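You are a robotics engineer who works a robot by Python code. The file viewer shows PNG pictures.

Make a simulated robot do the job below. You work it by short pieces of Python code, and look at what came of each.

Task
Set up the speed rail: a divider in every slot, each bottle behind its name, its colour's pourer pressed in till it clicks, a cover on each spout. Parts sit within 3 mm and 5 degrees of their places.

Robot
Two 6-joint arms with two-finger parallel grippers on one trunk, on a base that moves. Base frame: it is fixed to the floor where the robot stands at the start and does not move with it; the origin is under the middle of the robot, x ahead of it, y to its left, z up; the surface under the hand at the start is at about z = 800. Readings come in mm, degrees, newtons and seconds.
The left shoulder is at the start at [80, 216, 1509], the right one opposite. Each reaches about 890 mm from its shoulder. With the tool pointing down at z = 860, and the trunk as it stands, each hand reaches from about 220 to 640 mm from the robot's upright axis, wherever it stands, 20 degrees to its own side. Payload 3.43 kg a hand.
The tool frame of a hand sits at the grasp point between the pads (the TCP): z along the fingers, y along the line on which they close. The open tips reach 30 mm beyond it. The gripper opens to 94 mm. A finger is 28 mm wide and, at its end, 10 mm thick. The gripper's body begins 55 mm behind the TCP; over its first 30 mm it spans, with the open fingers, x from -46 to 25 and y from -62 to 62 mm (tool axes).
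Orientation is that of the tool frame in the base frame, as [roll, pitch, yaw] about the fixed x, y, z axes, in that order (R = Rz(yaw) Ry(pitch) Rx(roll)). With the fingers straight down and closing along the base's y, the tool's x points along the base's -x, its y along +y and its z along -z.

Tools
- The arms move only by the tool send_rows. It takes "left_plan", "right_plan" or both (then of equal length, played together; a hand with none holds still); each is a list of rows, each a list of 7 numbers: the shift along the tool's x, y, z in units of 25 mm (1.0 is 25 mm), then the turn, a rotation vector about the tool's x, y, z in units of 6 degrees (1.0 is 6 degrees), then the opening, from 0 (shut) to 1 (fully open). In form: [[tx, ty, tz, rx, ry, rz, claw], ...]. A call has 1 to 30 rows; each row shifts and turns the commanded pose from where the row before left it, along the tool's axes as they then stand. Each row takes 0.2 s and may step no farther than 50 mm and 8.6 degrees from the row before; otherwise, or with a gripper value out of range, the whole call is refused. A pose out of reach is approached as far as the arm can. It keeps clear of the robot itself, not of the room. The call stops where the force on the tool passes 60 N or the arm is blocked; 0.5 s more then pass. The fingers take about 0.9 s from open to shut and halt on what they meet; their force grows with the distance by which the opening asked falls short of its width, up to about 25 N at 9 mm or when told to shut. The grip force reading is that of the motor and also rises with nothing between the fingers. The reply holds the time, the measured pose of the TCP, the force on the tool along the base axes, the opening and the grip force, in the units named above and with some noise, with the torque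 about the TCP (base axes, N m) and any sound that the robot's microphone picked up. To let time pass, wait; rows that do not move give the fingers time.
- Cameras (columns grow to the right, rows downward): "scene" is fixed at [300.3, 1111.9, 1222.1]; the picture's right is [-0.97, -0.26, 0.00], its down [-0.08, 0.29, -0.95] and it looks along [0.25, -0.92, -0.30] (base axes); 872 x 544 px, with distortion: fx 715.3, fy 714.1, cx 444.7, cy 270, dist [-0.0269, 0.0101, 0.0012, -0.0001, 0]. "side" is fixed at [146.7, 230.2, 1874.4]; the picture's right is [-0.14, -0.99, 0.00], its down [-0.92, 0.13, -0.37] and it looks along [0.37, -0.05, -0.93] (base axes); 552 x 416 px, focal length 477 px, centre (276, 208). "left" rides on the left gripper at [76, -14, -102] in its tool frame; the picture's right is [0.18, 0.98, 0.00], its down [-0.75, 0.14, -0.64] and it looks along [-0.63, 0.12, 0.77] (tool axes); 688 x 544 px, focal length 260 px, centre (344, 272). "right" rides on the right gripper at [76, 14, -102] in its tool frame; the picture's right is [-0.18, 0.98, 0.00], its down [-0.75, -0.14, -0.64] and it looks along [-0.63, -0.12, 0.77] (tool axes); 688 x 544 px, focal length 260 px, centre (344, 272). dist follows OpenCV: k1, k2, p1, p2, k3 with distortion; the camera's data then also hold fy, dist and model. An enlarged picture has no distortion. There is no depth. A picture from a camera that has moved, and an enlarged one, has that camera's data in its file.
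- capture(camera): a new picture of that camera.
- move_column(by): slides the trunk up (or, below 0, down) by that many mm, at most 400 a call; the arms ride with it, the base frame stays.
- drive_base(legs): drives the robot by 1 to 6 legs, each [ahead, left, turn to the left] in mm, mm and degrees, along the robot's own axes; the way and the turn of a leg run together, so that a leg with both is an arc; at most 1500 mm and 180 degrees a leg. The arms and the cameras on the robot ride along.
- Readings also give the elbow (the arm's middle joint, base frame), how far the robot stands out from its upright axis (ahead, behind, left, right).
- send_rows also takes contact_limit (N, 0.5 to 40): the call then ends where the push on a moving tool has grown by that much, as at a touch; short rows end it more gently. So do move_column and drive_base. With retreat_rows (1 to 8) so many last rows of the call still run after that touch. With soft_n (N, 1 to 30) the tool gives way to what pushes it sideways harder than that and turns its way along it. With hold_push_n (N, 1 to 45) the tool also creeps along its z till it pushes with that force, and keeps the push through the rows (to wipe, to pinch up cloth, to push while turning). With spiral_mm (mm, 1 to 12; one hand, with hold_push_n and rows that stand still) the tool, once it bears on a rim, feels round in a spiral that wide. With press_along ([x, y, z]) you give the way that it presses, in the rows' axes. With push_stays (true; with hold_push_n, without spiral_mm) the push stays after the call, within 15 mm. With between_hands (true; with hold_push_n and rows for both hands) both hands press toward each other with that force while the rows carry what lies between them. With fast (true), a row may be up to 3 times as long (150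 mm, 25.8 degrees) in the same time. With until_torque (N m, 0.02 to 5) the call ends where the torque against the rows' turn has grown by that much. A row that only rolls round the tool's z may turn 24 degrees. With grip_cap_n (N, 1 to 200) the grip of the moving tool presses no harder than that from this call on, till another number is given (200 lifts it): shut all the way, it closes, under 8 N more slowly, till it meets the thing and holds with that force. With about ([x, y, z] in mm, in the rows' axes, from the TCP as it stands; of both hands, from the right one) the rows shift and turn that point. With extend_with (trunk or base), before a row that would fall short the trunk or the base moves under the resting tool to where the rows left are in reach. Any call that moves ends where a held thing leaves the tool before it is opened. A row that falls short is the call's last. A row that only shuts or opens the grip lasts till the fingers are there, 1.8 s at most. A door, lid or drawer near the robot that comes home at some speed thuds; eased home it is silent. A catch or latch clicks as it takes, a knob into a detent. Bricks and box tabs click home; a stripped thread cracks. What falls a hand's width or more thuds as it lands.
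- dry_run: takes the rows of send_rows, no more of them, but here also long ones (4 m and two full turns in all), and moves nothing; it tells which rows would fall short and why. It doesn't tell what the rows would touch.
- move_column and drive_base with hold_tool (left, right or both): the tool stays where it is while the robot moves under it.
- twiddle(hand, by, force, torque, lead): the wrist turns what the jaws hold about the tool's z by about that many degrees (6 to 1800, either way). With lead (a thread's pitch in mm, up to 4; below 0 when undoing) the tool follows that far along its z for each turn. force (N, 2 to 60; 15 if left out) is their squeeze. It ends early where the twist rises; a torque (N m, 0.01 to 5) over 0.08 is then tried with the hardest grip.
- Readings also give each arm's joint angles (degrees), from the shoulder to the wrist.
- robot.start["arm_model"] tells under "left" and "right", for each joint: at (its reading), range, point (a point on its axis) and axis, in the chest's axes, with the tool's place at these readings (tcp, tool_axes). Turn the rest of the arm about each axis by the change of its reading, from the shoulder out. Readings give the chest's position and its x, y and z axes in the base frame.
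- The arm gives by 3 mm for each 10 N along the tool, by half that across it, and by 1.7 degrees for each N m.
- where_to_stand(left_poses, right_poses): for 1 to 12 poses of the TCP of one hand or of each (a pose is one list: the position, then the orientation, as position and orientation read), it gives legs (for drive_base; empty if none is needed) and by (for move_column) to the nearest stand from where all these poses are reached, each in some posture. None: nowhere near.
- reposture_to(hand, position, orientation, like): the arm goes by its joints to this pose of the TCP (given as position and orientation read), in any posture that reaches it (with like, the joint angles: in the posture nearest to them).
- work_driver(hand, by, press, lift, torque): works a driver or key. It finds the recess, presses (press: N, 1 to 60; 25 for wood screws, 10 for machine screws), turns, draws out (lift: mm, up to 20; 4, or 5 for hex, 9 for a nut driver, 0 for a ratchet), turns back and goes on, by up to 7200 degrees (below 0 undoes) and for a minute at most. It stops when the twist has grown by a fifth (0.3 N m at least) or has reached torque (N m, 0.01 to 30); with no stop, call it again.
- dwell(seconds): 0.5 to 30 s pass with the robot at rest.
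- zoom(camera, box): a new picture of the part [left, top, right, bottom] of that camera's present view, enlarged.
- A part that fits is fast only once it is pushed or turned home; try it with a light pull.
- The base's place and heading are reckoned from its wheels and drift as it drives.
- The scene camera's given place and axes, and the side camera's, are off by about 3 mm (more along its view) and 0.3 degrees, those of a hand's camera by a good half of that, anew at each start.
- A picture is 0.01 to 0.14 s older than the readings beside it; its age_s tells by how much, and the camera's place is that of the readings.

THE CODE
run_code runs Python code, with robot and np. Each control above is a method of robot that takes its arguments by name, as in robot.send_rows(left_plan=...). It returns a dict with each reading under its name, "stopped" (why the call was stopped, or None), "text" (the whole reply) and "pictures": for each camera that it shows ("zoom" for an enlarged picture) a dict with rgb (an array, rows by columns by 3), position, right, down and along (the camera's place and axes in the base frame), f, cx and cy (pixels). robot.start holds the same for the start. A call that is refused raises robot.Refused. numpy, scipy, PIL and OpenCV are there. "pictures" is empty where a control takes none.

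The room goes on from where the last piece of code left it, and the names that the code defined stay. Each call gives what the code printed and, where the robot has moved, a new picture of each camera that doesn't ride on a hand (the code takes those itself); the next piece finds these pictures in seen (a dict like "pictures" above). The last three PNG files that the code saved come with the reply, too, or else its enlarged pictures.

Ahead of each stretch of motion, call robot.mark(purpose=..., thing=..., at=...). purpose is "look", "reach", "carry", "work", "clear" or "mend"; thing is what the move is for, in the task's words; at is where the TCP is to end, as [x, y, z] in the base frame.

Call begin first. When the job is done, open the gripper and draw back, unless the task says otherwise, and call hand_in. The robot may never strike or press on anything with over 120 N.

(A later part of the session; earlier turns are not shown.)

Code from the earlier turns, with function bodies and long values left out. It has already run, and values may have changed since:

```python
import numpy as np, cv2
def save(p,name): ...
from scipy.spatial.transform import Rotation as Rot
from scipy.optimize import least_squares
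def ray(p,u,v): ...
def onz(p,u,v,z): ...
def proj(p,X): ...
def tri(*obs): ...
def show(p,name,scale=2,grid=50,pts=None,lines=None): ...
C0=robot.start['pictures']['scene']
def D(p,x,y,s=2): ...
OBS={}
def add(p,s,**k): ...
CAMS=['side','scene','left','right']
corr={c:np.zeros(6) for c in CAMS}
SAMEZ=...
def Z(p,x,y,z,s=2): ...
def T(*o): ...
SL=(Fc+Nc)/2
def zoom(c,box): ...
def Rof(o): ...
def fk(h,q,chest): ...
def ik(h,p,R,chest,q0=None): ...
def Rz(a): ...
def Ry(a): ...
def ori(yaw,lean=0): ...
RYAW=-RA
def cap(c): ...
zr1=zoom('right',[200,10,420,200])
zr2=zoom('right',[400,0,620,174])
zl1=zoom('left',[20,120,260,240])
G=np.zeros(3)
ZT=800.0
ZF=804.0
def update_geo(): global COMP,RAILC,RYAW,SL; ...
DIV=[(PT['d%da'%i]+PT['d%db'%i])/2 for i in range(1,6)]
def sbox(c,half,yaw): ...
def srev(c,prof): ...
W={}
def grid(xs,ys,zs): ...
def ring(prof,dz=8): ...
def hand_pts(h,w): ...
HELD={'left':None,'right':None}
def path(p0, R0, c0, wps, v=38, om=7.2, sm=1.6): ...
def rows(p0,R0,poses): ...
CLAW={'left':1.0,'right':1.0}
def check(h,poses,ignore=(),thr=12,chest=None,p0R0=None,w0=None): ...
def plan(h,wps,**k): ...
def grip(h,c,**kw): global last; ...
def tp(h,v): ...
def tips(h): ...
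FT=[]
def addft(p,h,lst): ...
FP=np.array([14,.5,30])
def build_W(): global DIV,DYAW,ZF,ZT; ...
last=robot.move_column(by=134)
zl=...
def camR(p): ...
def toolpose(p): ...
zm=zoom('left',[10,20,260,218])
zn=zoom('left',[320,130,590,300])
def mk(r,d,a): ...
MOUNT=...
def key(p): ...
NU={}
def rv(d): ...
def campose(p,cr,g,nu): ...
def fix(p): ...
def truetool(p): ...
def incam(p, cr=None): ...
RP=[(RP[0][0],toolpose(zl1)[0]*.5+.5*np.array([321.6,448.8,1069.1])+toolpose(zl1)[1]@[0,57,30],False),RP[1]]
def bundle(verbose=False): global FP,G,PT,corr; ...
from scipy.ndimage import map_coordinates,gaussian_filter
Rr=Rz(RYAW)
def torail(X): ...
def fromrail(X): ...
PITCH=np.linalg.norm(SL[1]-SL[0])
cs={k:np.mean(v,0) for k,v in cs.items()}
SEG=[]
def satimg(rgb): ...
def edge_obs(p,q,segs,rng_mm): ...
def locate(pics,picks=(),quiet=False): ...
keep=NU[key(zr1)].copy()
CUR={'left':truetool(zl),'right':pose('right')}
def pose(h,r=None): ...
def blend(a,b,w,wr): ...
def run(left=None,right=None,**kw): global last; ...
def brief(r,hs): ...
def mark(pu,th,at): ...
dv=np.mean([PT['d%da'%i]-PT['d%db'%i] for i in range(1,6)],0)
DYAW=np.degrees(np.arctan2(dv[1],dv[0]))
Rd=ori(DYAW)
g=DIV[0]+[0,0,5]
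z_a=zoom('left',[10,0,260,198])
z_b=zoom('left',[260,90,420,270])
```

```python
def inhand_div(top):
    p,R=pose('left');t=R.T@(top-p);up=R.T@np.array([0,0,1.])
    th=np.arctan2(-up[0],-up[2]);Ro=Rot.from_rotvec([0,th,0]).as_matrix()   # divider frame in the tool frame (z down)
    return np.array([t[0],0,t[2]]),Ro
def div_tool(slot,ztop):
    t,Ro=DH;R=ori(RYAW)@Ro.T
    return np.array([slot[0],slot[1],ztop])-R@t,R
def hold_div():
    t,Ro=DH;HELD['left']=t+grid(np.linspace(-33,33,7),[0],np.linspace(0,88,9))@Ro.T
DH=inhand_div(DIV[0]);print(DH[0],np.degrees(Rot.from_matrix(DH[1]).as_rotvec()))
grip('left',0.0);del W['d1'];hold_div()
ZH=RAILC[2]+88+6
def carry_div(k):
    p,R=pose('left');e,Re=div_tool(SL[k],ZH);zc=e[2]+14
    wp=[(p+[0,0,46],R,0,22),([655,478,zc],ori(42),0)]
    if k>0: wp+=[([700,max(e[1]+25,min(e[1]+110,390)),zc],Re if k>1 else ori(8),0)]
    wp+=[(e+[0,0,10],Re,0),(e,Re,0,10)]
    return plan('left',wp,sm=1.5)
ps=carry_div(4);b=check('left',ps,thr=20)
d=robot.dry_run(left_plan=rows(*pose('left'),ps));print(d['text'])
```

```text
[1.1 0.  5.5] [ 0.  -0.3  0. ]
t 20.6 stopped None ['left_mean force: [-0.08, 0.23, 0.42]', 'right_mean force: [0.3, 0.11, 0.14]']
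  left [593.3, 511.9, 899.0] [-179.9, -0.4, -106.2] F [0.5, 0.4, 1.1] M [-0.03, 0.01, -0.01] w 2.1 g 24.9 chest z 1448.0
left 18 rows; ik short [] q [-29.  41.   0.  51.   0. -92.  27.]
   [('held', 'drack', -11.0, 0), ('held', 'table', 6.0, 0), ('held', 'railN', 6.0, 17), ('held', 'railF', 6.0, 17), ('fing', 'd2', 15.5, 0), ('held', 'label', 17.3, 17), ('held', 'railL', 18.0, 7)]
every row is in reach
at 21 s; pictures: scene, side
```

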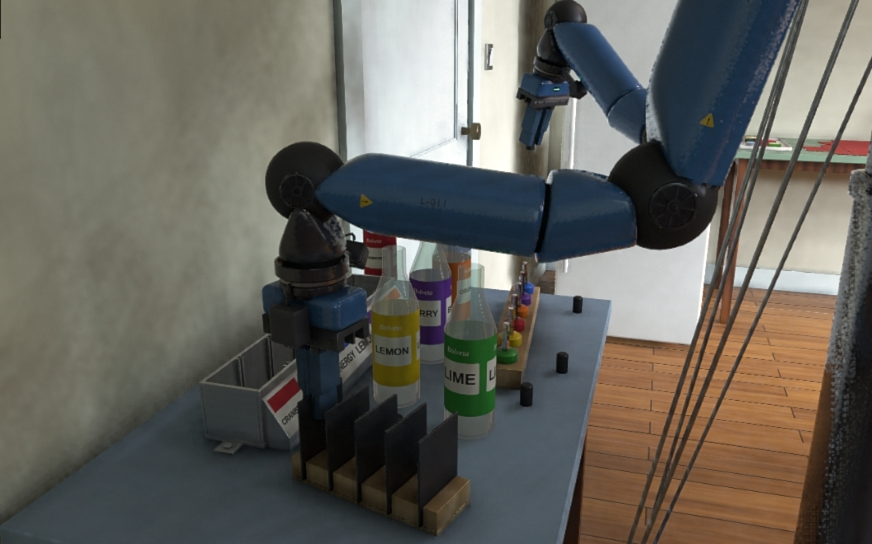

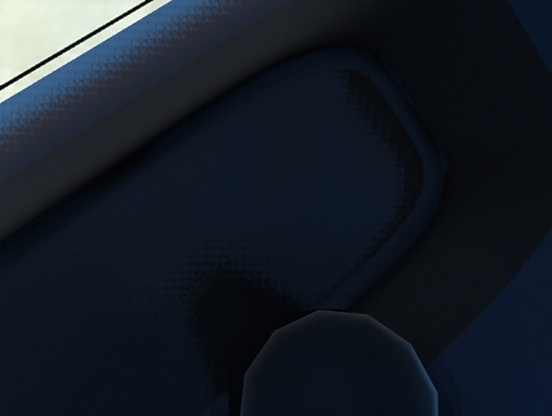

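```python
def carry_div(k):
    p,R=pose('left');e,Re=div_tool(SL[k],ZH);zc=e[2]+14
    wp=[(p+[0,0,54],R,0,22),([655,478,zc],ori(42),0)]
    if k>0: wp+=[([700,max(e[1]+25,min(e[1]+110,390)),zc],Re if k>1 else ori(8),0)]
    wp+=[(e+[0,0,10],Re,0),(e,Re,0,10)]
    return plan('left',wp,sm=1.5)
def divlines():
    t,Ro=DH;return [tp('left',t+np.array([(32.8,y,0),(32.8,y,88)])@Ro.T) for y in(-1.5,1.5)]+[tp('left',t+np.array([(32.8,-1.5,z),(32.8,1.5,z)])@Ro.T) for z in(0,88)]
def look_div(k):
    global z_a,z_b,z_s
    z_a=zoom('left',[150,0,560,200]);CUR['left']=locate([z_a])
    t,Ro=DH;p,R=pose('left');b=p+R@(t+Ro@[0,0,88]);print('divider foot - slot (rail axes)',(b-SL[k])@Rr,'turn',np.degrees(Rot.from_matrix((R@Ro)@ori(RYAW).T).as_rotvec()))
    u=proj(fix(z_a|{'f':z_a['f']}),b)  # unused
    z_b=zoom('left',[290,80,430,191])
    show(fix(z_b),'a.png',1.5,pts=np.vstack([PT['N%d'%(2*k)],PT['N%d'%(2*k+1)],PT['F%d'%(2*k)],PT['F%d'%(2*k+1)]]+[L for L in divlines()[2:]]))
    c=proj(fix(C0),b+[0,0,15])[0];z_s=zoom('scene',[c[0]-72,c[1]-45,c[0]+72,c[1]+45])
    show(fix(z_s),'b.png',1.25,pts=tp('left',t+np.array([(x,1.5,z) for x in(-32.8,32.8) for z in(0,88)])@Ro.T))
ps=carry_div(4)
mark('carry','first divider',div_tool(SL[4],ZF+88)[0])
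run(left=ps);look_div(4)
```

```text
off target left [-0.3  0.3 -2. ]
t 24.8 stopped None []
  left [704.5, 146.5, 967.1] [-180.0, -0.4, 178.9] F [0.2, 0.1, 0.6] M [0.0, 0.01, 0.01] w 2.3 g 25.4 chest z 1448.0
locate n 70 med res 0.12 nu [0.08, 0.71, 1.51, 0.02, 0.09, -0.07] tool [705.1 147.  968.7] [-179.9   -0.5  178.8]
divider foot - slot (rail axes) [-0.   0.6  5.6] turn [-0.1  0.2  0.2]
at 25 s; pictures: scene, side, a.png, b.png
```

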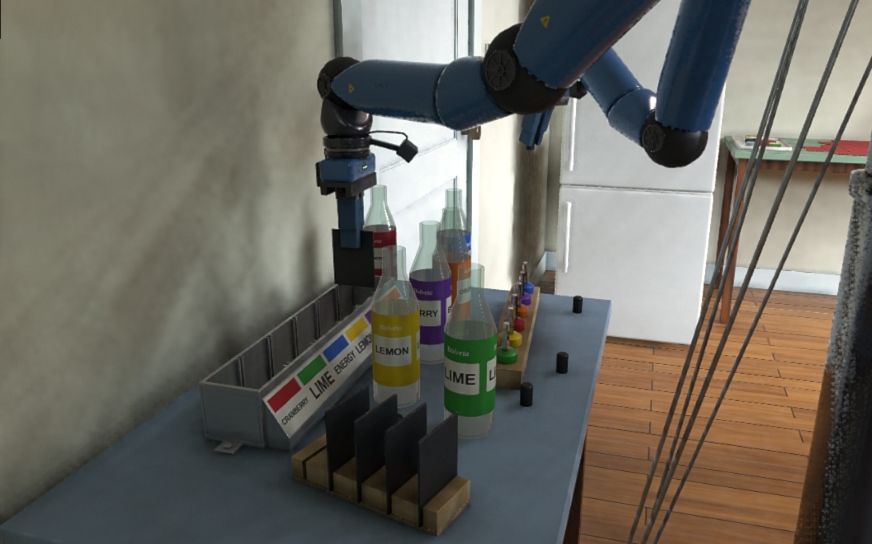

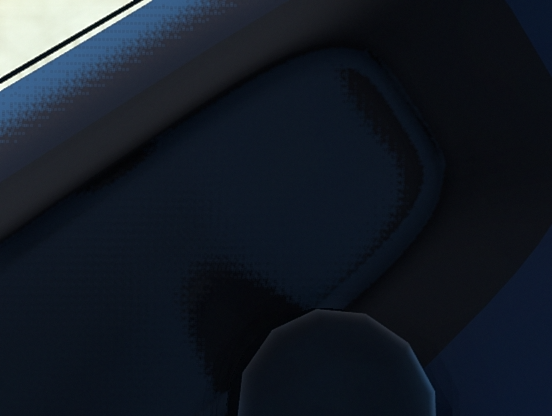

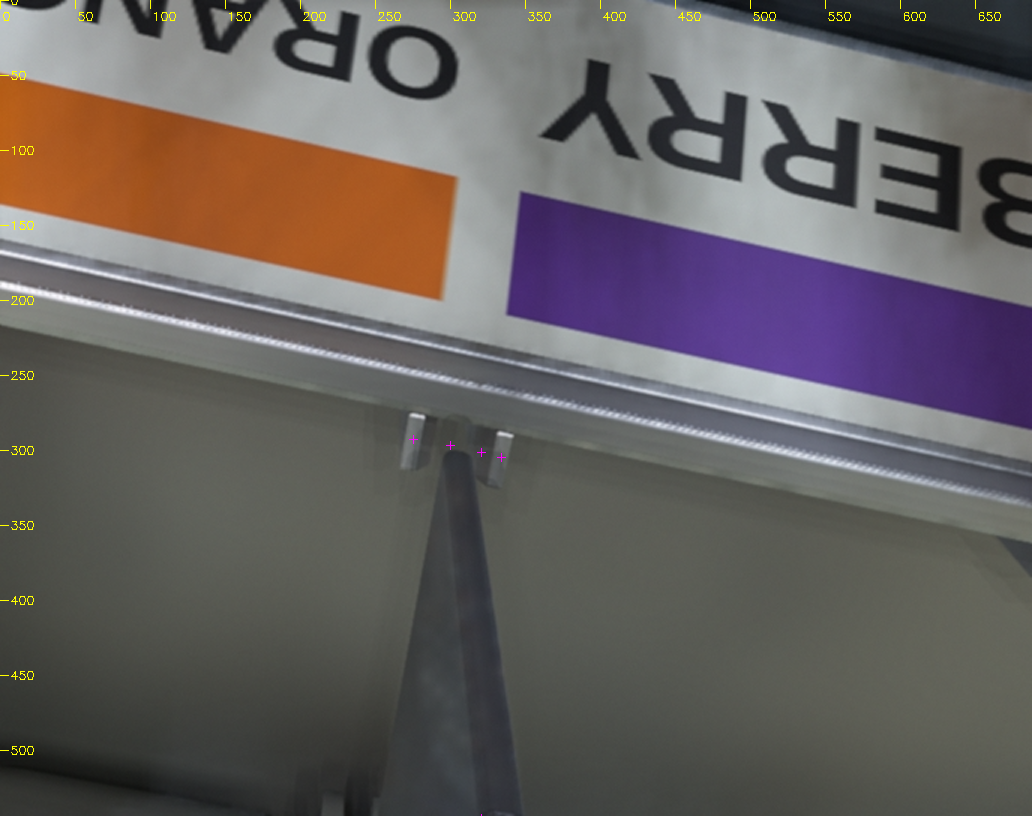

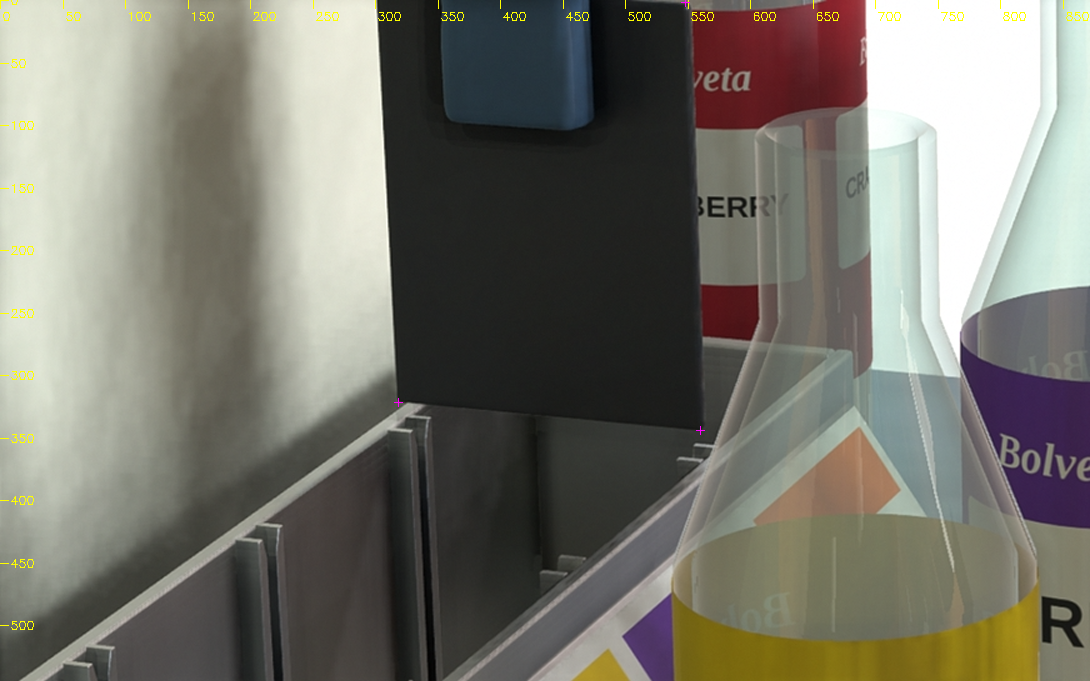

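```python
def insert_div(k,dxy=(0,0)):
    p,R=pose('left');t,Ro=DH;b=p+R@(t+Ro@[0,0,88]);e=p+[dxy[0],dxy[1],ZF-1.5-b[2]]
    mark('work','divider into its slot',e)
    run(left=plan('left',[(p+[dxy[0],dxy[1],-3],R,0,5),(e,R,0,10)],sm=1),contact_limit=9)
    z_a=zoom('left',[100,0,600,230]);CUR['left']=locate([z_a]);p,R=pose('left');b=p+R@(t+Ro@[0,0,88]);print('foot',(b-SL[k])@Rr,b[2],'floor',ZF)
    return b[2]
insert_div(4)
z_s=zoom('scene',[290,235,410,335]);show(fix(z_s),'a.png',1)
```

```text
off target left [ 0.6 -0.8  2.2]
t 28.3 stopped None []
  left [705.7, 146.2, 899.0] [-180.0, -0.4, 178.8] F [-0.3, 0.5, 6.3] M [0.1, 0.1, -0.02] w 2.3 g 25.1 chest z 1448.2
locate n 64 med res 0.1 nu [-0.25, 1.19, 1.41, 0.01, 0.07, -0.05] tool [705.5 146.2 899.9] [-180.    -0.4  178.7]
foot [  0.5  -0.1 -63.2] 806.365560691193 floor 804.747807103958
at 28 s; pictures: scene, side, a.png
```

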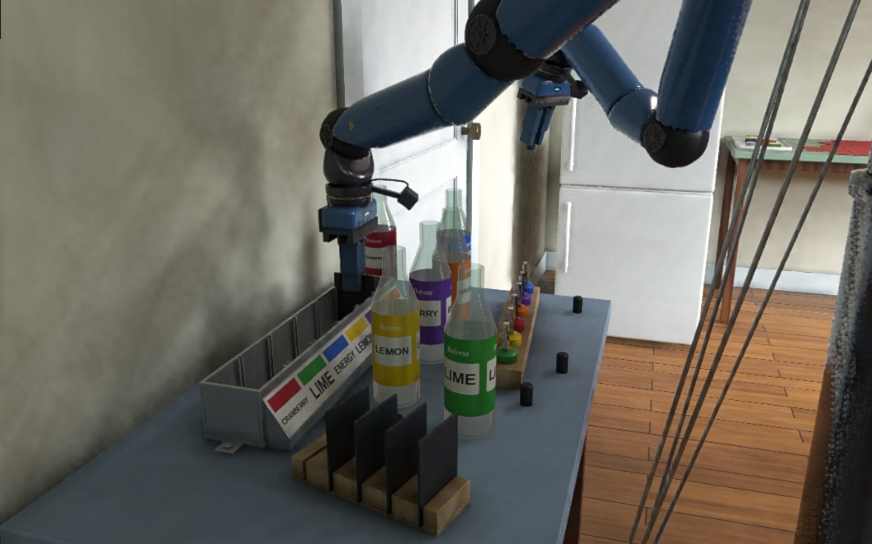

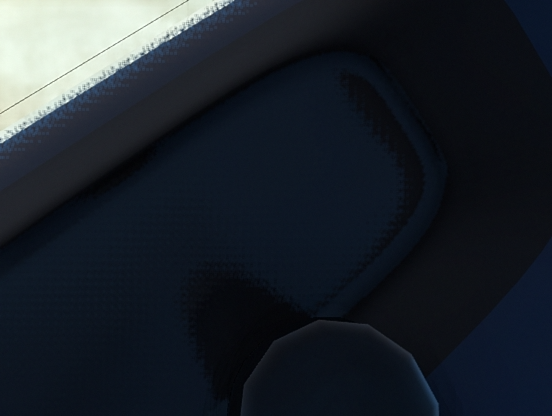

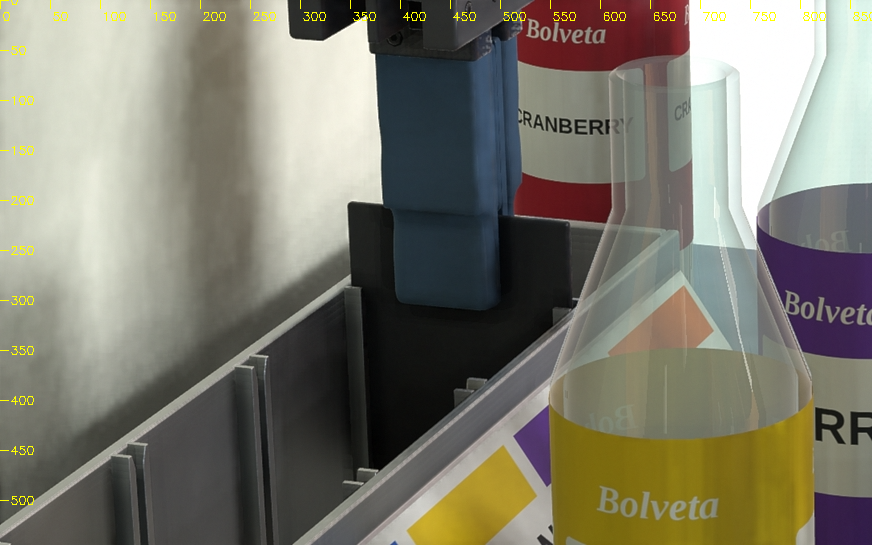

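```python
ZF=806.2;ZH=RAILC[2]+88+6
def release_and_next(k,i):
    global z_a,z_b
    W['slot%d'%k]=sbox([*SL[k][:2],ZF+44],[33,1.6,44],RYAW)
    p,R=pose('left');mark('clear','divider',p+[0,0,50])
    grip('left',.28);HELD['left']=None
    g=DIV[i]+[0,0,5]
    wp=[(p+[0,0,52],R,.28,26)]
    if k>1: wp+=[([690,390,955],ori(14),.28)]
    wp+=[([(g[0]+700)/2+5,490,955],ori(48),.28),(g+[4,-1,50],Rd,.28),(g+[0,0,32],Rd,.28,18)]
    ps=plan('left',wp);b=check('left',ps,thr=14)
    mark('reach','next divider',g);run(left=ps)
    z_a=zoom('left',[0,0,250,198]);CUR['left']=locate([z_a])
    z_b=zoom('left',[230,90,450,264]);show(fix(z_b),'a.png',1,pts=np.vstack([[PT['d%d%s'%(j+1,a)] for j in range(i,5) for a in 'ab'],tips('left')]))
release_and_next(4,1)
```

```text
t 30.5 stopped None ['left_mean force: [-0.27, 0.1, 0.28]', 'right_mean force: [0.07, -0.07, -0.28]']
  left [705.7, 147.7, 898.3] [-180.0, -0.4, 178.8] F [-0.3, 0.2, 0.4] M [0.01, 0.0, 0.02] w 26.1 g 0.1 chest z 1447.1
left 20 rows; ik short [] q [  14.    4.    0.  101.    0. -105.   60.]
   [('fing', 'slot4', 11.4, 0), ('fing', 'd3', 12.4, 19), ('fing', 'd2', 13.5, 19)]
  off target left [-0.   1.7 -4.5]
t 35.0 stopped None []
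  left [559.7, 521.2, 924.7] [-179.8, -0.1, -105.6] F [0.6, 0.4, 0.8] M [0.02, 0.02, 0.01] w 26.1 g 0.0 chest z 1447.1
locate n 24 med res 0.04 nu [0.22, -0.16, 0.18, -0.01, -0.01, 0.01] tool [559.5 519.5 925.7] [-179.9   -0.  -105.8]
at 35 s; pictures: scene, side, a.png
```

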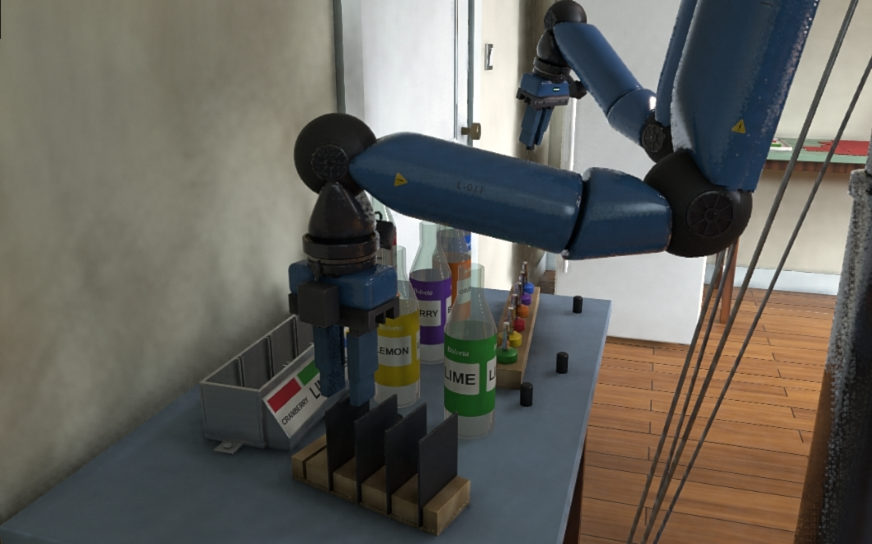

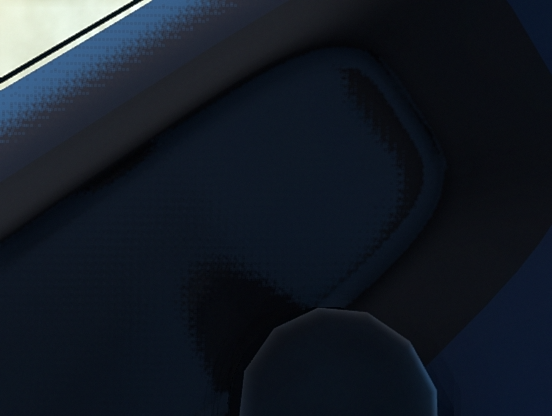

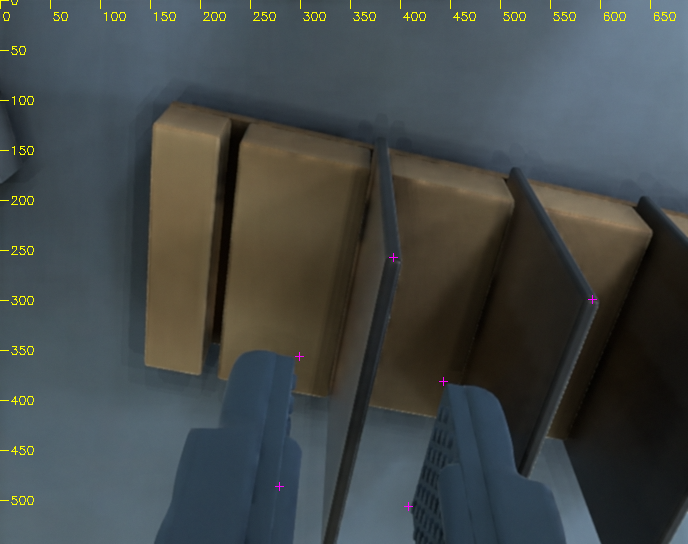

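```python
def pick_div(i,k,name):
    global DH,z_a
    g=DIV[i]+[0,0,5];mark('reach',name,g)
    run(left=plan('left',[(g,Rd,.28,14)],sm=1.2))
    z_a=zoom('left',[0,0,250,220]);CUR['left']=locate([z_a]);print('err',CUR['left'][0]-g)
    DH=inhand_div(DIV[i]);print(DH[0],np.degrees(Rot.from_matrix(DH[1]).as_rotvec()))
    grip('left',0.0);del W['d%d'%(i+1)];hold_div()
    assert 1<last['left_width']<4
    ps=carry_div(k);b=check('left',ps,thr=14)
    bad=[(a,v) for a,v in b.items() if v[0]<4.5 and a[1]!='drack']
    assert not bad,bad
    mark('carry',name,div_tool(SL[k],ZF+88)[0]);run(left=ps);look_div(k)
def look_div(k):
    global z_a,z_b,z_s
    z_a=zoom('left',[150,0,560,200]);CUR['left']=locate([z_a])
    t,Ro=DH;p,R=pose('left');b=p+R@(t+Ro@[0,0,88]);print('divider foot - slot (rail axes)',(b-SL[k])@Rr,'turn',np.degrees(Rot.from_matrix((R@Ro)@ori(RYAW).T).as_rotvec()))
    z_b=zoom('left',[300,90,415,181])
    show(fix(z_b),'a.png',1,pts=np.vstack([PT['N%d'%(2*k)],PT['N%d'%(2*k+1)]]+[L for L in divlines()[2:]]))
    c=proj(fix(C0),b+[0,0,15])[0];z_s=zoom('scene',[c[0]-72,c[1]-45,c[0]+72,c[1]+45])
    show(fix(z_s),'b.png',1,pts=tp('left',t+np.array([(x,1.5,z) for x in(-32.8,32.8) for z in(0,88)])@Ro.T))
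pick_div(1,3,'second divider')
```

```text
off target left [-1.6  1.4 -2.4]
t 36.2 stopped None []
  left [558.1, 520.9, 894.8] [-179.9, -0.1, -105.7] F [0.6, -0.3, -0.3] M [0.0, -0.05, 0.01] w 26.1 g 0.1 chest z 1447.1
locate n 24 med res 0.08 nu [-0.46, -0.45, 1.19, -0.02, -0.02, -0.01] tool [560.1 519.2 896.2] [-180.    -0.  -105.8]
err [ 0.4 -0.3 -1.1]
[-0.2  0.   3.9] [ 0. -0.  0.]
t 37.0 stopped None ['left_mean force: [0.04, 0.44, 1.26]', 'right_mean force: [-0.15, 0.06, -0.21]']
  left [558.7, 521.1, 898.2] [-179.8, -0.1, -105.7] F [0.2, 0.8, 3.6] M [-0.07, 0.0, -0.01] w 2.2 g 24.8 chest z 1449.1
left 19 rows; ik short [] q [-23.  34.   0.  63.   0. -97.  21.]
   [('held', 'drack', -11.1, 0), ('held', 'table', 5.9, 0), ('held', 'railN', 6.0, 18), ('held', 'railF', 6.0, 18)]
  off target left [-0.   0.9 -0.1]
t 41.2 stopped None []
  left [705.1, 215.1, 967.4] [-179.8, 0.1, 178.6] F [0.0, -0.5, -0.2] M [-0.02, -0.01, -0.01] w 2.1 g 24.9 chest z 1448.5
locate n 90 med res 0.14 nu [-0.9, 1.33, 0.72, -0.04, 0.17, -0.06] tool [705.3 215.2 967.9] [-179.9    0.   178.5]
divider foot - slot (rail axes) [0.2 0.8 6.3] turn [-0.1 -0.  -0.1]
at 41 s; pictures: scene, side, a.png, b.png
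```

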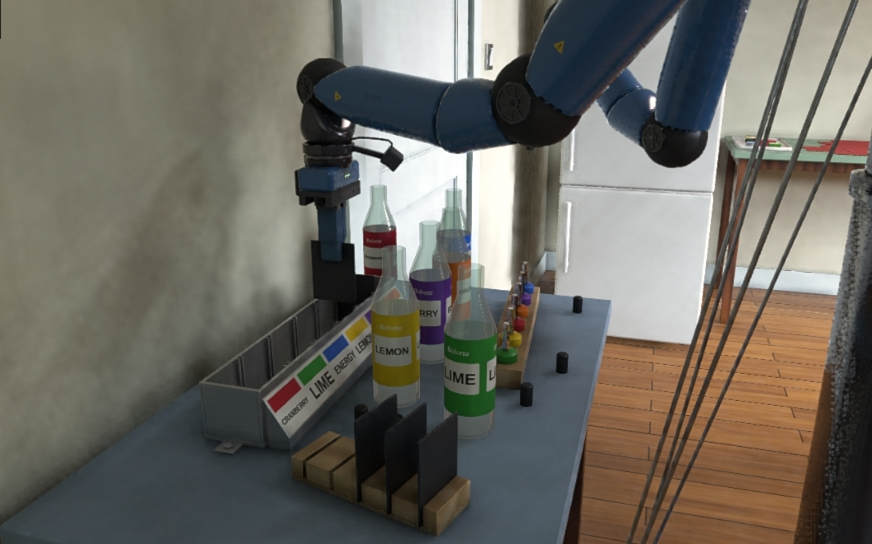

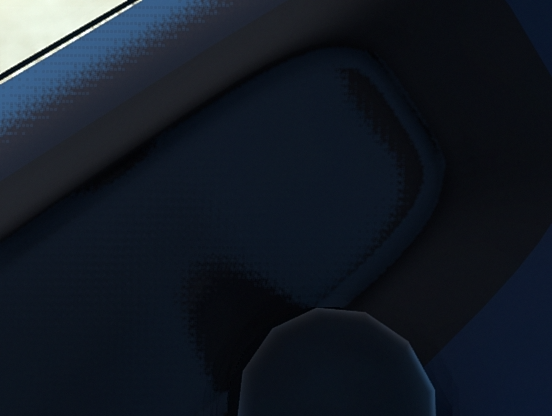

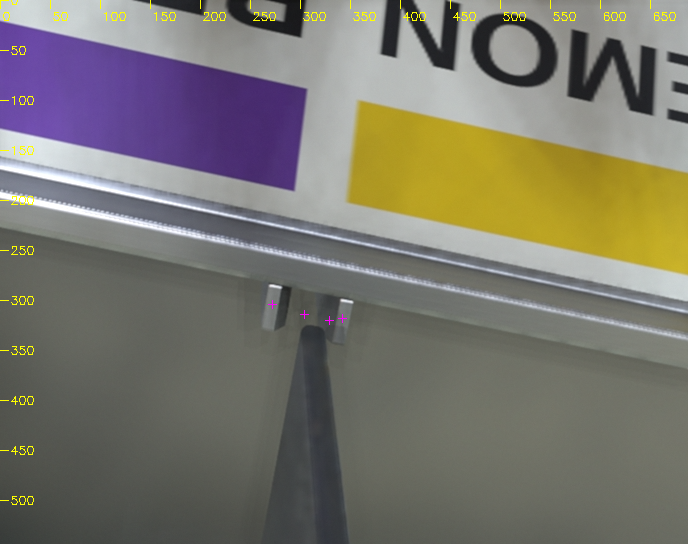

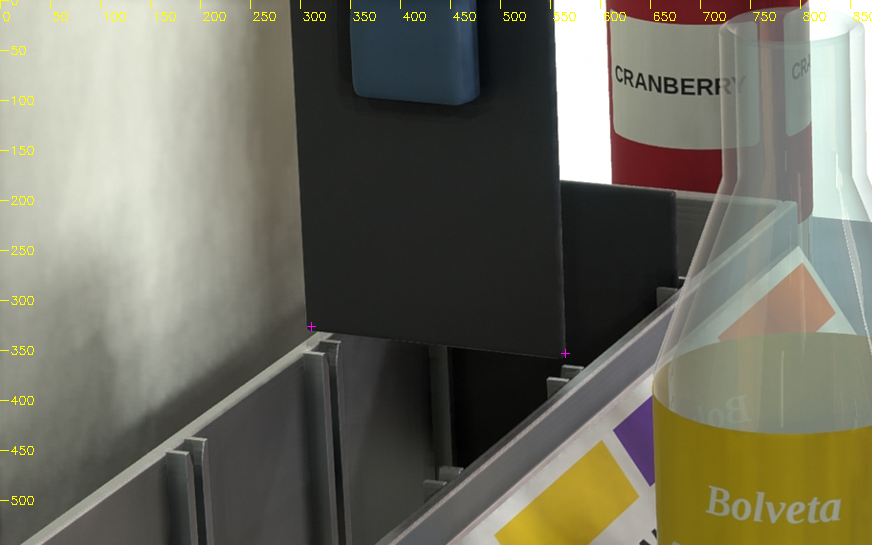

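```python
def insert_div(k,dxy=(0,0),dz=0):
    p,R=pose('left');t,Ro=DH;b=p+R@(t+Ro@[0,0,88]);e=p+[dxy[0],dxy[1],ZF-1.2-b[2]+dz]
    mark('work','divider into its slot',e)
    run(left=plan('left',[(p+[dxy[0],dxy[1],-2],R,0,3),(e,R,0,10)],sm=1),contact_limit=9)
    keep=CUR['left'];z_a=zoom('left',[100,0,600,230]);p,R=locate([z_a]);b=p+R@(t+Ro@[0,0,88]);print('foot',(b-SL[k])@Rr,b[2]-dz,'floor',ZF)
    CUR['left']=(p,R) if last['stopped'] else (np.array([p[0],p[1],e[2]]),R)
    return b[2]-dz
zf_=insert_div(3,(-.8,-.4),1.2)
if zf_<ZF+1.8: release_and_next(3,2)
```

```text
off target left [-1.5 -0.9  0.8]
t 44.6 stopped None []
  left [703.0, 213.9, 898.9] [-179.8, -0.1, 178.6] F [0.5, -0.1, 2.5] M [-0.07, 0.12, 0.04] w 2.1 g 25.0 chest z 1448.9
locate n 80 med res 0.1 nu [-0.17, 1.35, 1.78, -0.02, 0.07, -0.04] tool [703.7 213.7 899.7] [-179.9   -0.1  178.5]
foot [ -1.6  -0.6 -61.8] 806.5955715439117 floor 806.2
t 45.4 stopped None ['left_mean force: [0.16, 0.02, 1.14]', 'right_mean force: [0.03, 0.14, 0.15]']
  left [701.9, 213.5, 896.6] [-179.8, -0.2, 178.6] F [0.3, 0.8, 0.6] M [-0.01, 0.01, -0.02] w 26.1 g 0.0 chest z 1448.1
left 18 rows; ik short [] q [  17.   -1.    0.  106.    0. -105.   57.]
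   [('fing', 'slot3', 10.9, 0), ('fing', 'd4', 12.3, 17), ('fing', 'd3', 13.5, 17)]
  off target left [-1.1  0.6  0.1]
t 49.5 stopped None []
  left [525.0, 530.1, 929.3] [-179.9, 0.3, -105.9] F [0.1, -0.4, -0.1] M [-0.01, -0.02, -0.01] w 26.1 g 0.1 chest z 1448.1
locate n 20 med res 0.07 nu [0.15, -0.15, 0.53, -0.01, -0.02, 0.0] tool [525.9 528.2 929.6] [-179.9    0.3 -105.8]
at 49 s; pictures: scene, side, a.png
```

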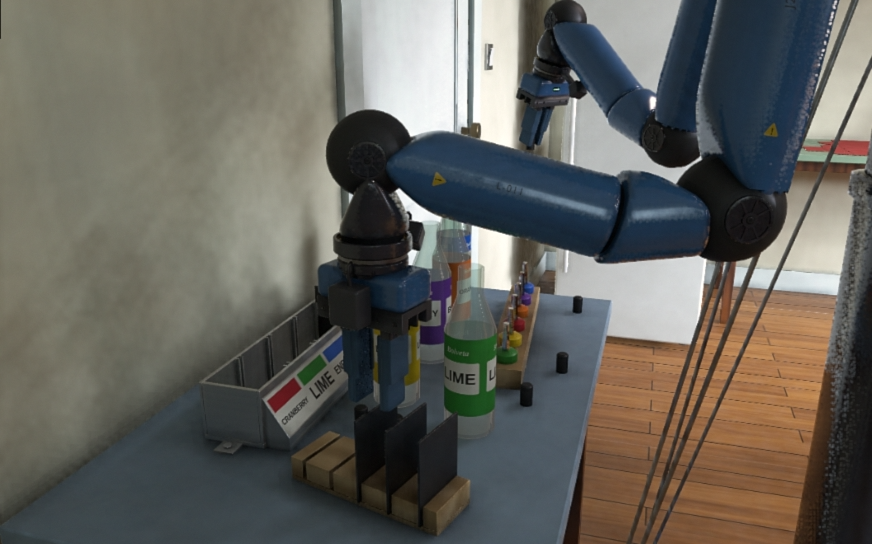

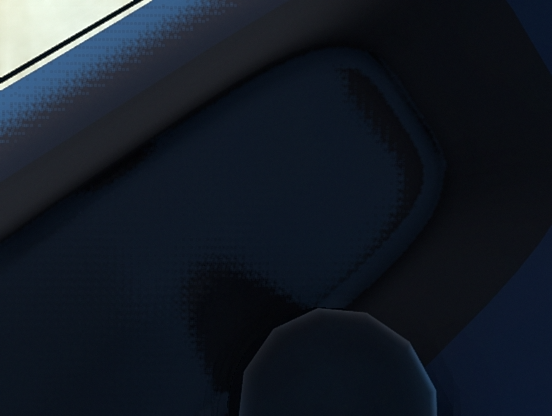

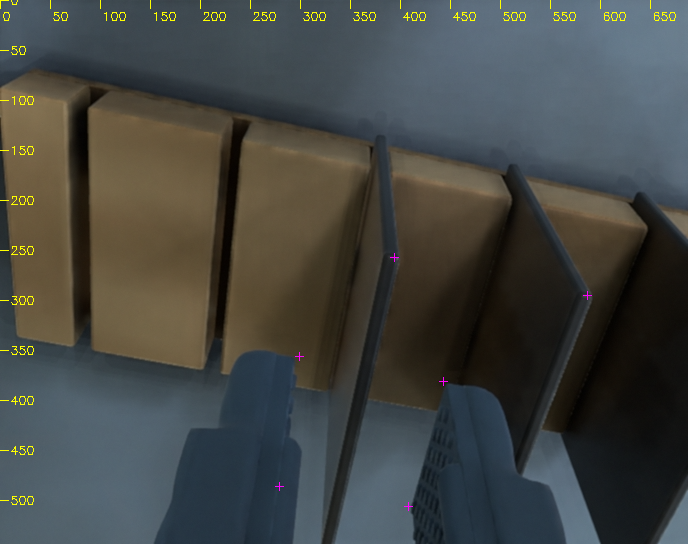

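```python
pick_div(2,2,'third divider')
```

```text
off target left [-0.2  1.3 -0.2]
t 50.6 stopped None []
  left [525.9, 530.8, 897.0] [179.8, 0.0, -105.9] F [0.0, 1.2, 0.6] M [0.02, 0.02, -0.04] w 26.1 g 0.2 chest z 1448.1
locate n 14 med res 0.07 nu [-0.24, 0.44, -0.47, 0.01, 0.02, 0.02] tool [527.6 530.5 896.9] [ 179.7   -0.  -106. ]
err [ 1.5  1.1 -0.3]
[1.4 0.  4.7] [ 0. -0.  0.]
t 51.6 stopped None ['left_mean force: [0.42, -0.18, 0.94]', 'right_mean force: [-0.12, 0.08, 0.05]']
  left [525.3, 531.4, 898.6] [179.9, 0.1, -105.9] F [0.7, -0.3, 3.4] M [-0.02, -0.04, -0.04] w 2.1 g 25.3 chest z 1448.2
left 19 rows; ik short [] q [ -16.   30.    0.   69.    0. -100.   14.]
   [('held', 'drack', -11.1, 0), ('held', 'table', 5.9, 0), ('held', 'railN', 6.0, 18), ('held', 'railF', 6.0, 18)]
  off target left [-2.1  2.2 -0. ]
t 55.7 stopped None []
  left [706.3, 284.3, 968.3] [-179.9, -0.1, 178.9] F [0.1, 0.4, -1.0] M [-0.02, 0.04, -0.03] w 2.1 g 24.5 chest z 1449.1
locate n 94 med res 0.15 nu [0.52, 0.98, 0.7, 0.04, 0.11, -0.03] tool [707.5 282.3 969.5] [180.   -0.1 178.9]
divider foot - slot (rail axes) [-1.   0.2  7.1] turn [0.  0.  0.3]
at 56 s; pictures: scene, side, a.png, b.png
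```

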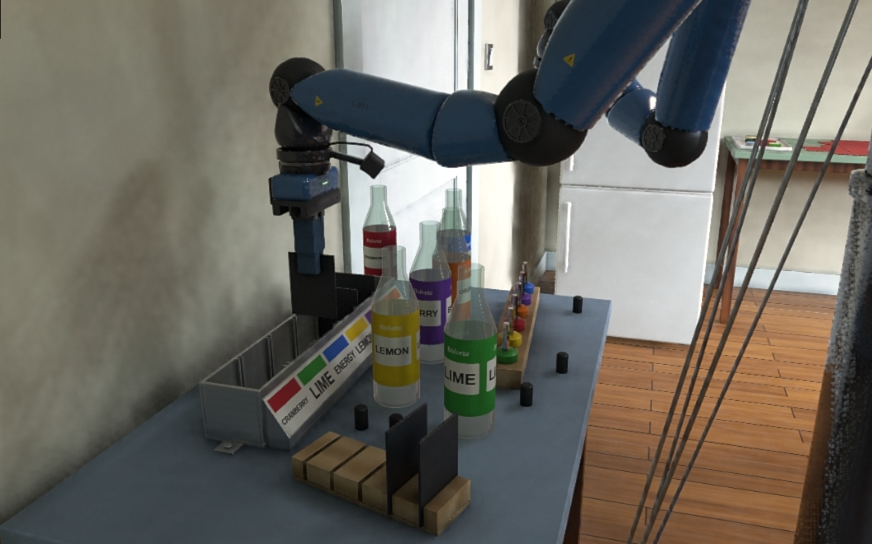

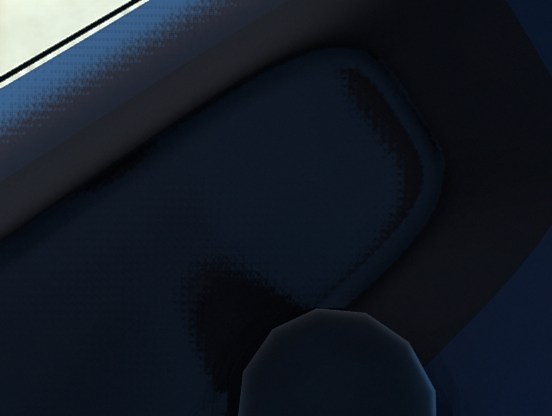

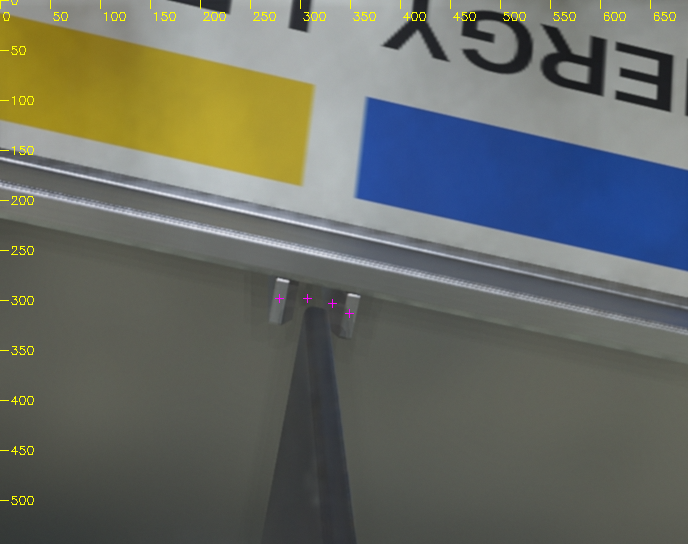

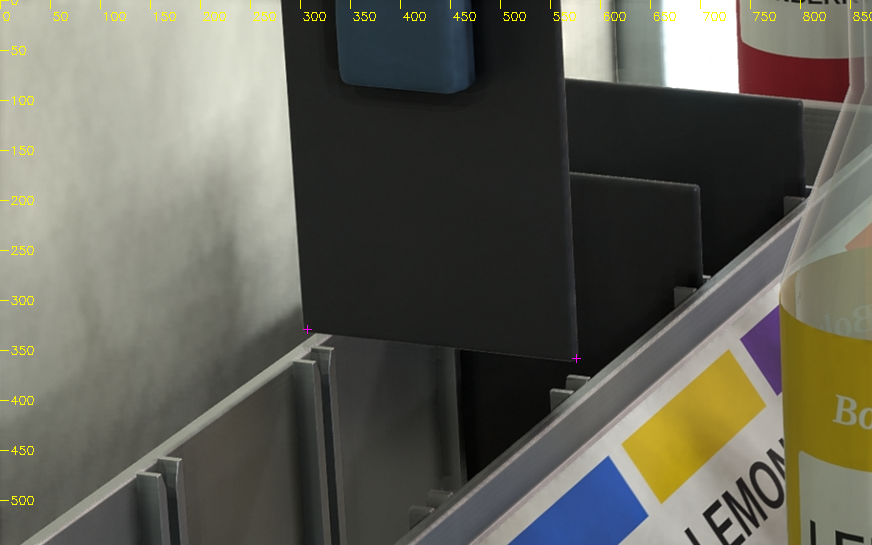

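```python
zf_=insert_div(2,(.5,.4),.7)
if zf_<ZF+1.8: release_and_next(2,3)
```

```text
off target left [-1.   0.   0.7]
t 59.1 stopped None []
  left [707.0, 282.7, 899.1] [-179.8, 0.0, 178.8] F [0.7, -2.1, 3.9] M [-0.07, 0.04, -0.06] w 2.1 g 24.5 chest z 1447.9
locate n 80 med res 0.1 nu [1.22, 0.74, 1.72, 0.06, 0.06, -0.12] tool [707.7 282.8 899.9] [-179.8    0.1  178.7]
foot [ -0.6   0.4 -62.4] 806.4935302270225 floor 806.2
t 59.9 stopped None ['left_mean force: [-0.25, -0.97, 1.52]', 'right_mean force: [-0.08, 0.35, 0.04]']
  left [708.4, 284.4, 896.9] [-179.8, -0.1, 178.8] F [-0.1, 0.5, -1.6] M [0.01, -0.01, 0.0] w 25.9 g 0.1 chest z 1448.2
left 16 rows; ik short [] q [  20.   -5.    0.  111.    0. -106.   54.]
   [('fing', 'slot2', 10.7, 0), ('fing', 'd5', 12.3, 15), ('fing', 'd4', 13.5, 15)]
  off target left [ 0.8  1.5 -0.6]
t 63.4 stopped None []
  left [493.3, 540.7, 928.7] [-180.0, 0.1, -105.9] F [1.2, -0.2, -0.7] M [-0.02, 0.02, -0.02] w 25.9 g 0.0 chest z 1448.2
locate n 13 med res 0.06 nu [0.25, -0.43, -0.07, -0.02, -0.0, -0.0] tool [494.4 539.7 928.6] [ 180.     0.3 -106. ]
at 63 s; pictures: scene, side, a.png
```

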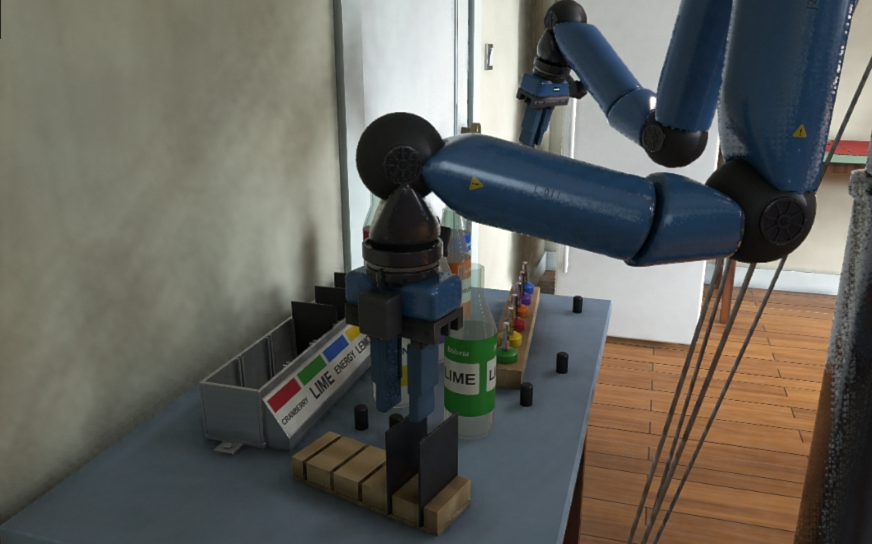

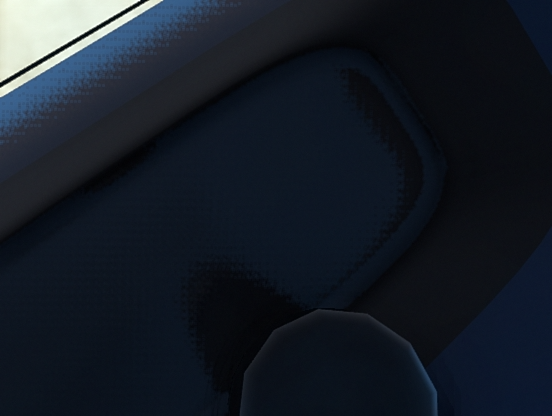

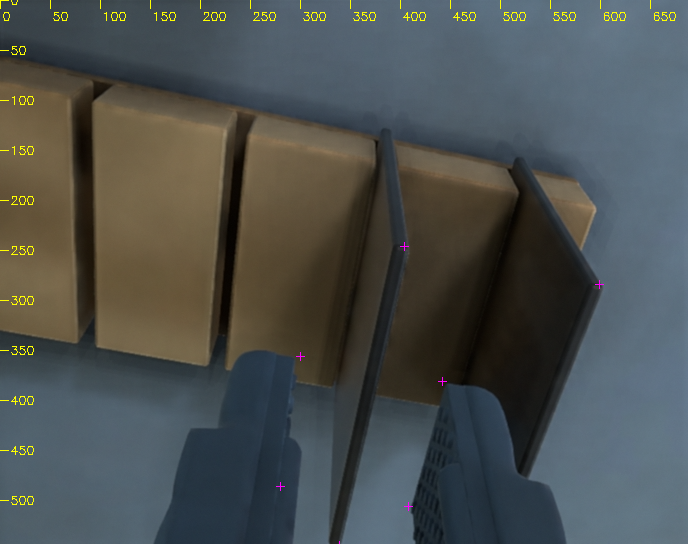

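```python
pick_div(3,1,'fourth divider')
```

```text
off target left [-2.6  1.  -0.7]
t 64.6 stopped None []
  left [489.9, 540.2, 896.6] [-179.8, -0.3, -106.0] F [0.0, -0.1, 0.1] M [0.02, -0.01, -0.01] w 25.9 g 0.0 chest z 1448.2
locate n 6 med res 0.04 nu [0.4, 0.91, 0.6, 0.0, -0.03, 0.04] tool [491.4 538.5 896.9] [-179.8   -0.2 -105.9]
err [-1.  -0.7 -0.4]
[-1.   0.   4.6] [ 0.  -0.2  0. ]
t 65.6 stopped None ['left_mean force: [0.15, -0.31, 0.46]', 'right_mean force: [0.03, -0.13, 0.38]']
  left [490.6, 539.3, 897.1] [-179.7, -0.2, -106.0] F [-0.2, -0.3, 1.2] M [0.03, -0.02, 0.02] w 1.9 g 25.2 chest z 1448.2
left 16 rows; ik short [] q [  -9.   28.    0.   74.    0. -102.    7.]
   [('held', 'drack', -11.0, 0), ('held', 'table', 6.0, 0), ('held', 'railN', 6.0, 15), ('held', 'railF', 6.0, 15)]
  off target left [-0.7  2.8  1.2]
t 69.2 stopped None []
  left [707.0, 352.9, 969.4] [179.9, -0.5, 178.9] F [0.5, 0.6, -0.8] M [0.01, 0.02, -0.02] w 1.9 g 25.1 chest z 1448.2
locate n 83 med res 0.14 nu [-0.64, 1.45, 1.45, 0.06, 0.15, -0.09] tool [707.7 351.5 968.8] [179.9  -0.5 178.8]
divider foot - slot (rail axes) [-0.5  1.6  6.6] turn [0.1 0.3 0.2]
at 69 s; pictures: scene, side, a.png, b.png
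```

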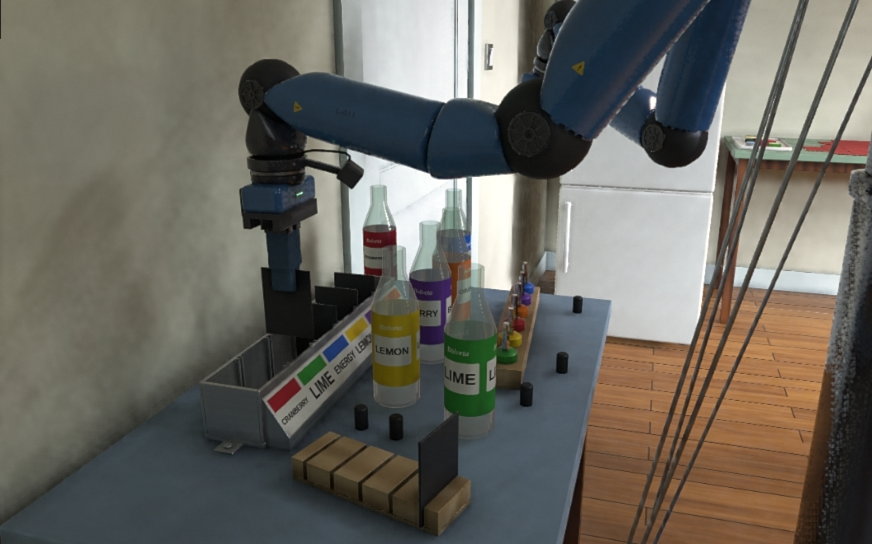

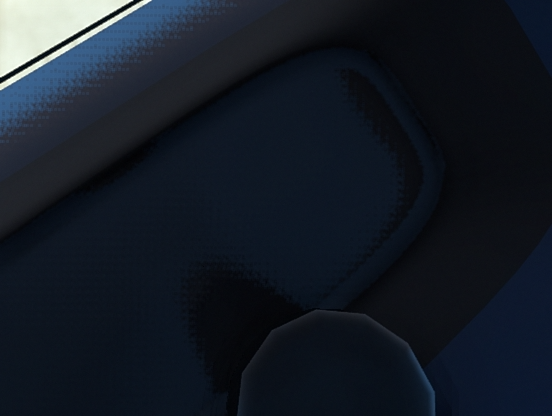

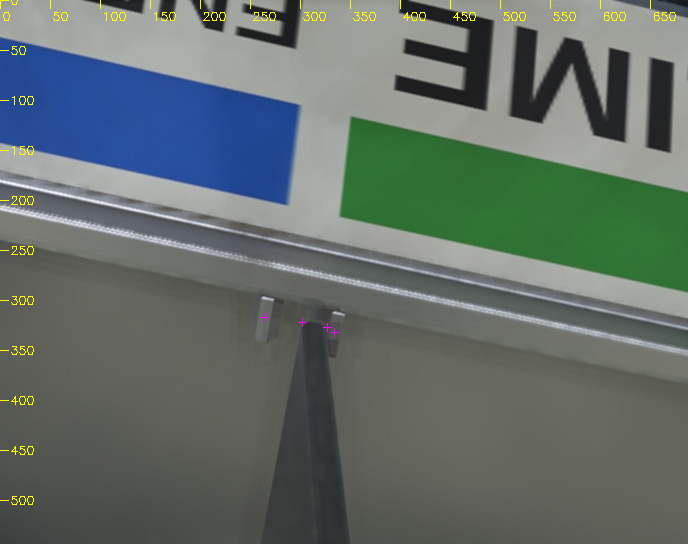

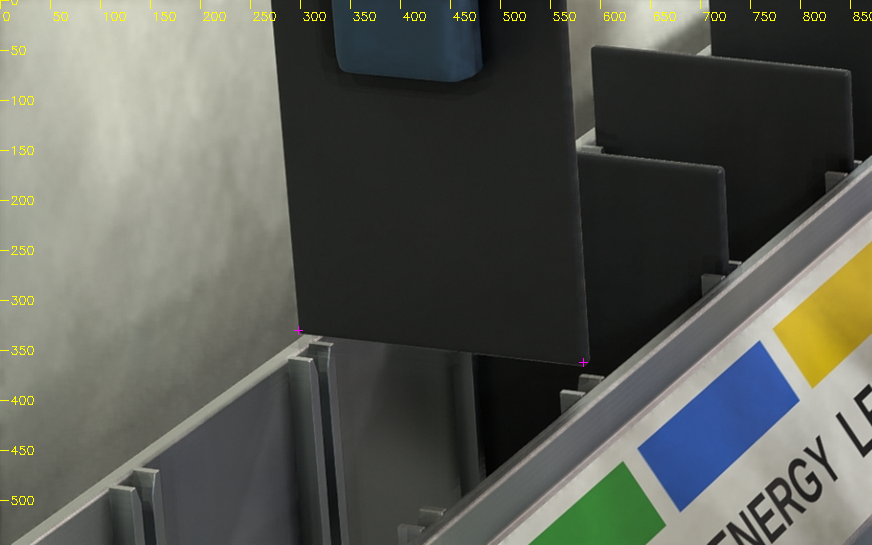

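```python
zf_=insert_div(1,(1.0,-1.4),.7)
if zf_<ZF+1.8: release_and_next(1,4)
```

```text
off target left [-0.6 -0.5  1.1]
t 72.7 stopped None []
  left [708.1, 349.6, 899.4] [179.9, -0.4, 178.9] F [-1.5, 0.0, 2.9] M [0.03, -0.01, -0.02] w 1.9 g 24.8 chest z 1449.4
locate n 76 med res 0.11 nu [-0.19, -0.19, 1.15, 0.03, 0.08, -0.06] tool [708.7 349.5 900. ] [179.8  -0.4 178.9]
foot [  0.8  -0.2 -62.2] 806.6648812286278 floor 806.2
t 73.4 stopped None ['left_mean force: [-0.98, 0.38, 1.58]', 'right_mean force: [0.29, -0.39, -0.03]']
  left [709.0, 349.7, 897.5] [180.0, -0.5, 178.4] F [0.6, 0.7, 0.3] M [-0.01, 0.02, -0.01] w 26.1 g 0.1 chest z 1448.6
left 16 rows; ik short [] q [  24.  -10.    0.  115.    0. -105.   50.]
   [('fing', 'slot1', 10.9, 0), ('fing', 'd5', 13.5, 15)]
  off target left [-0.   1.3 -2.2]
t 77.0 stopped None []
  left [459.0, 550.2, 927.0] [-179.9, -0.4, -106.1] F [1.0, -0.5, 0.5] M [0.0, -0.02, -0.03] w 26.1 g 0.1 chest z 1448.6
locate n 4 med res 0.04 nu [0.52, -0.65, 0.53, -0.02, -0.04, -0.02] tool [460.4 548.9 926.7] [-179.8   -0.3 -106.1]
at 77 s; pictures: scene, side, a.png
```

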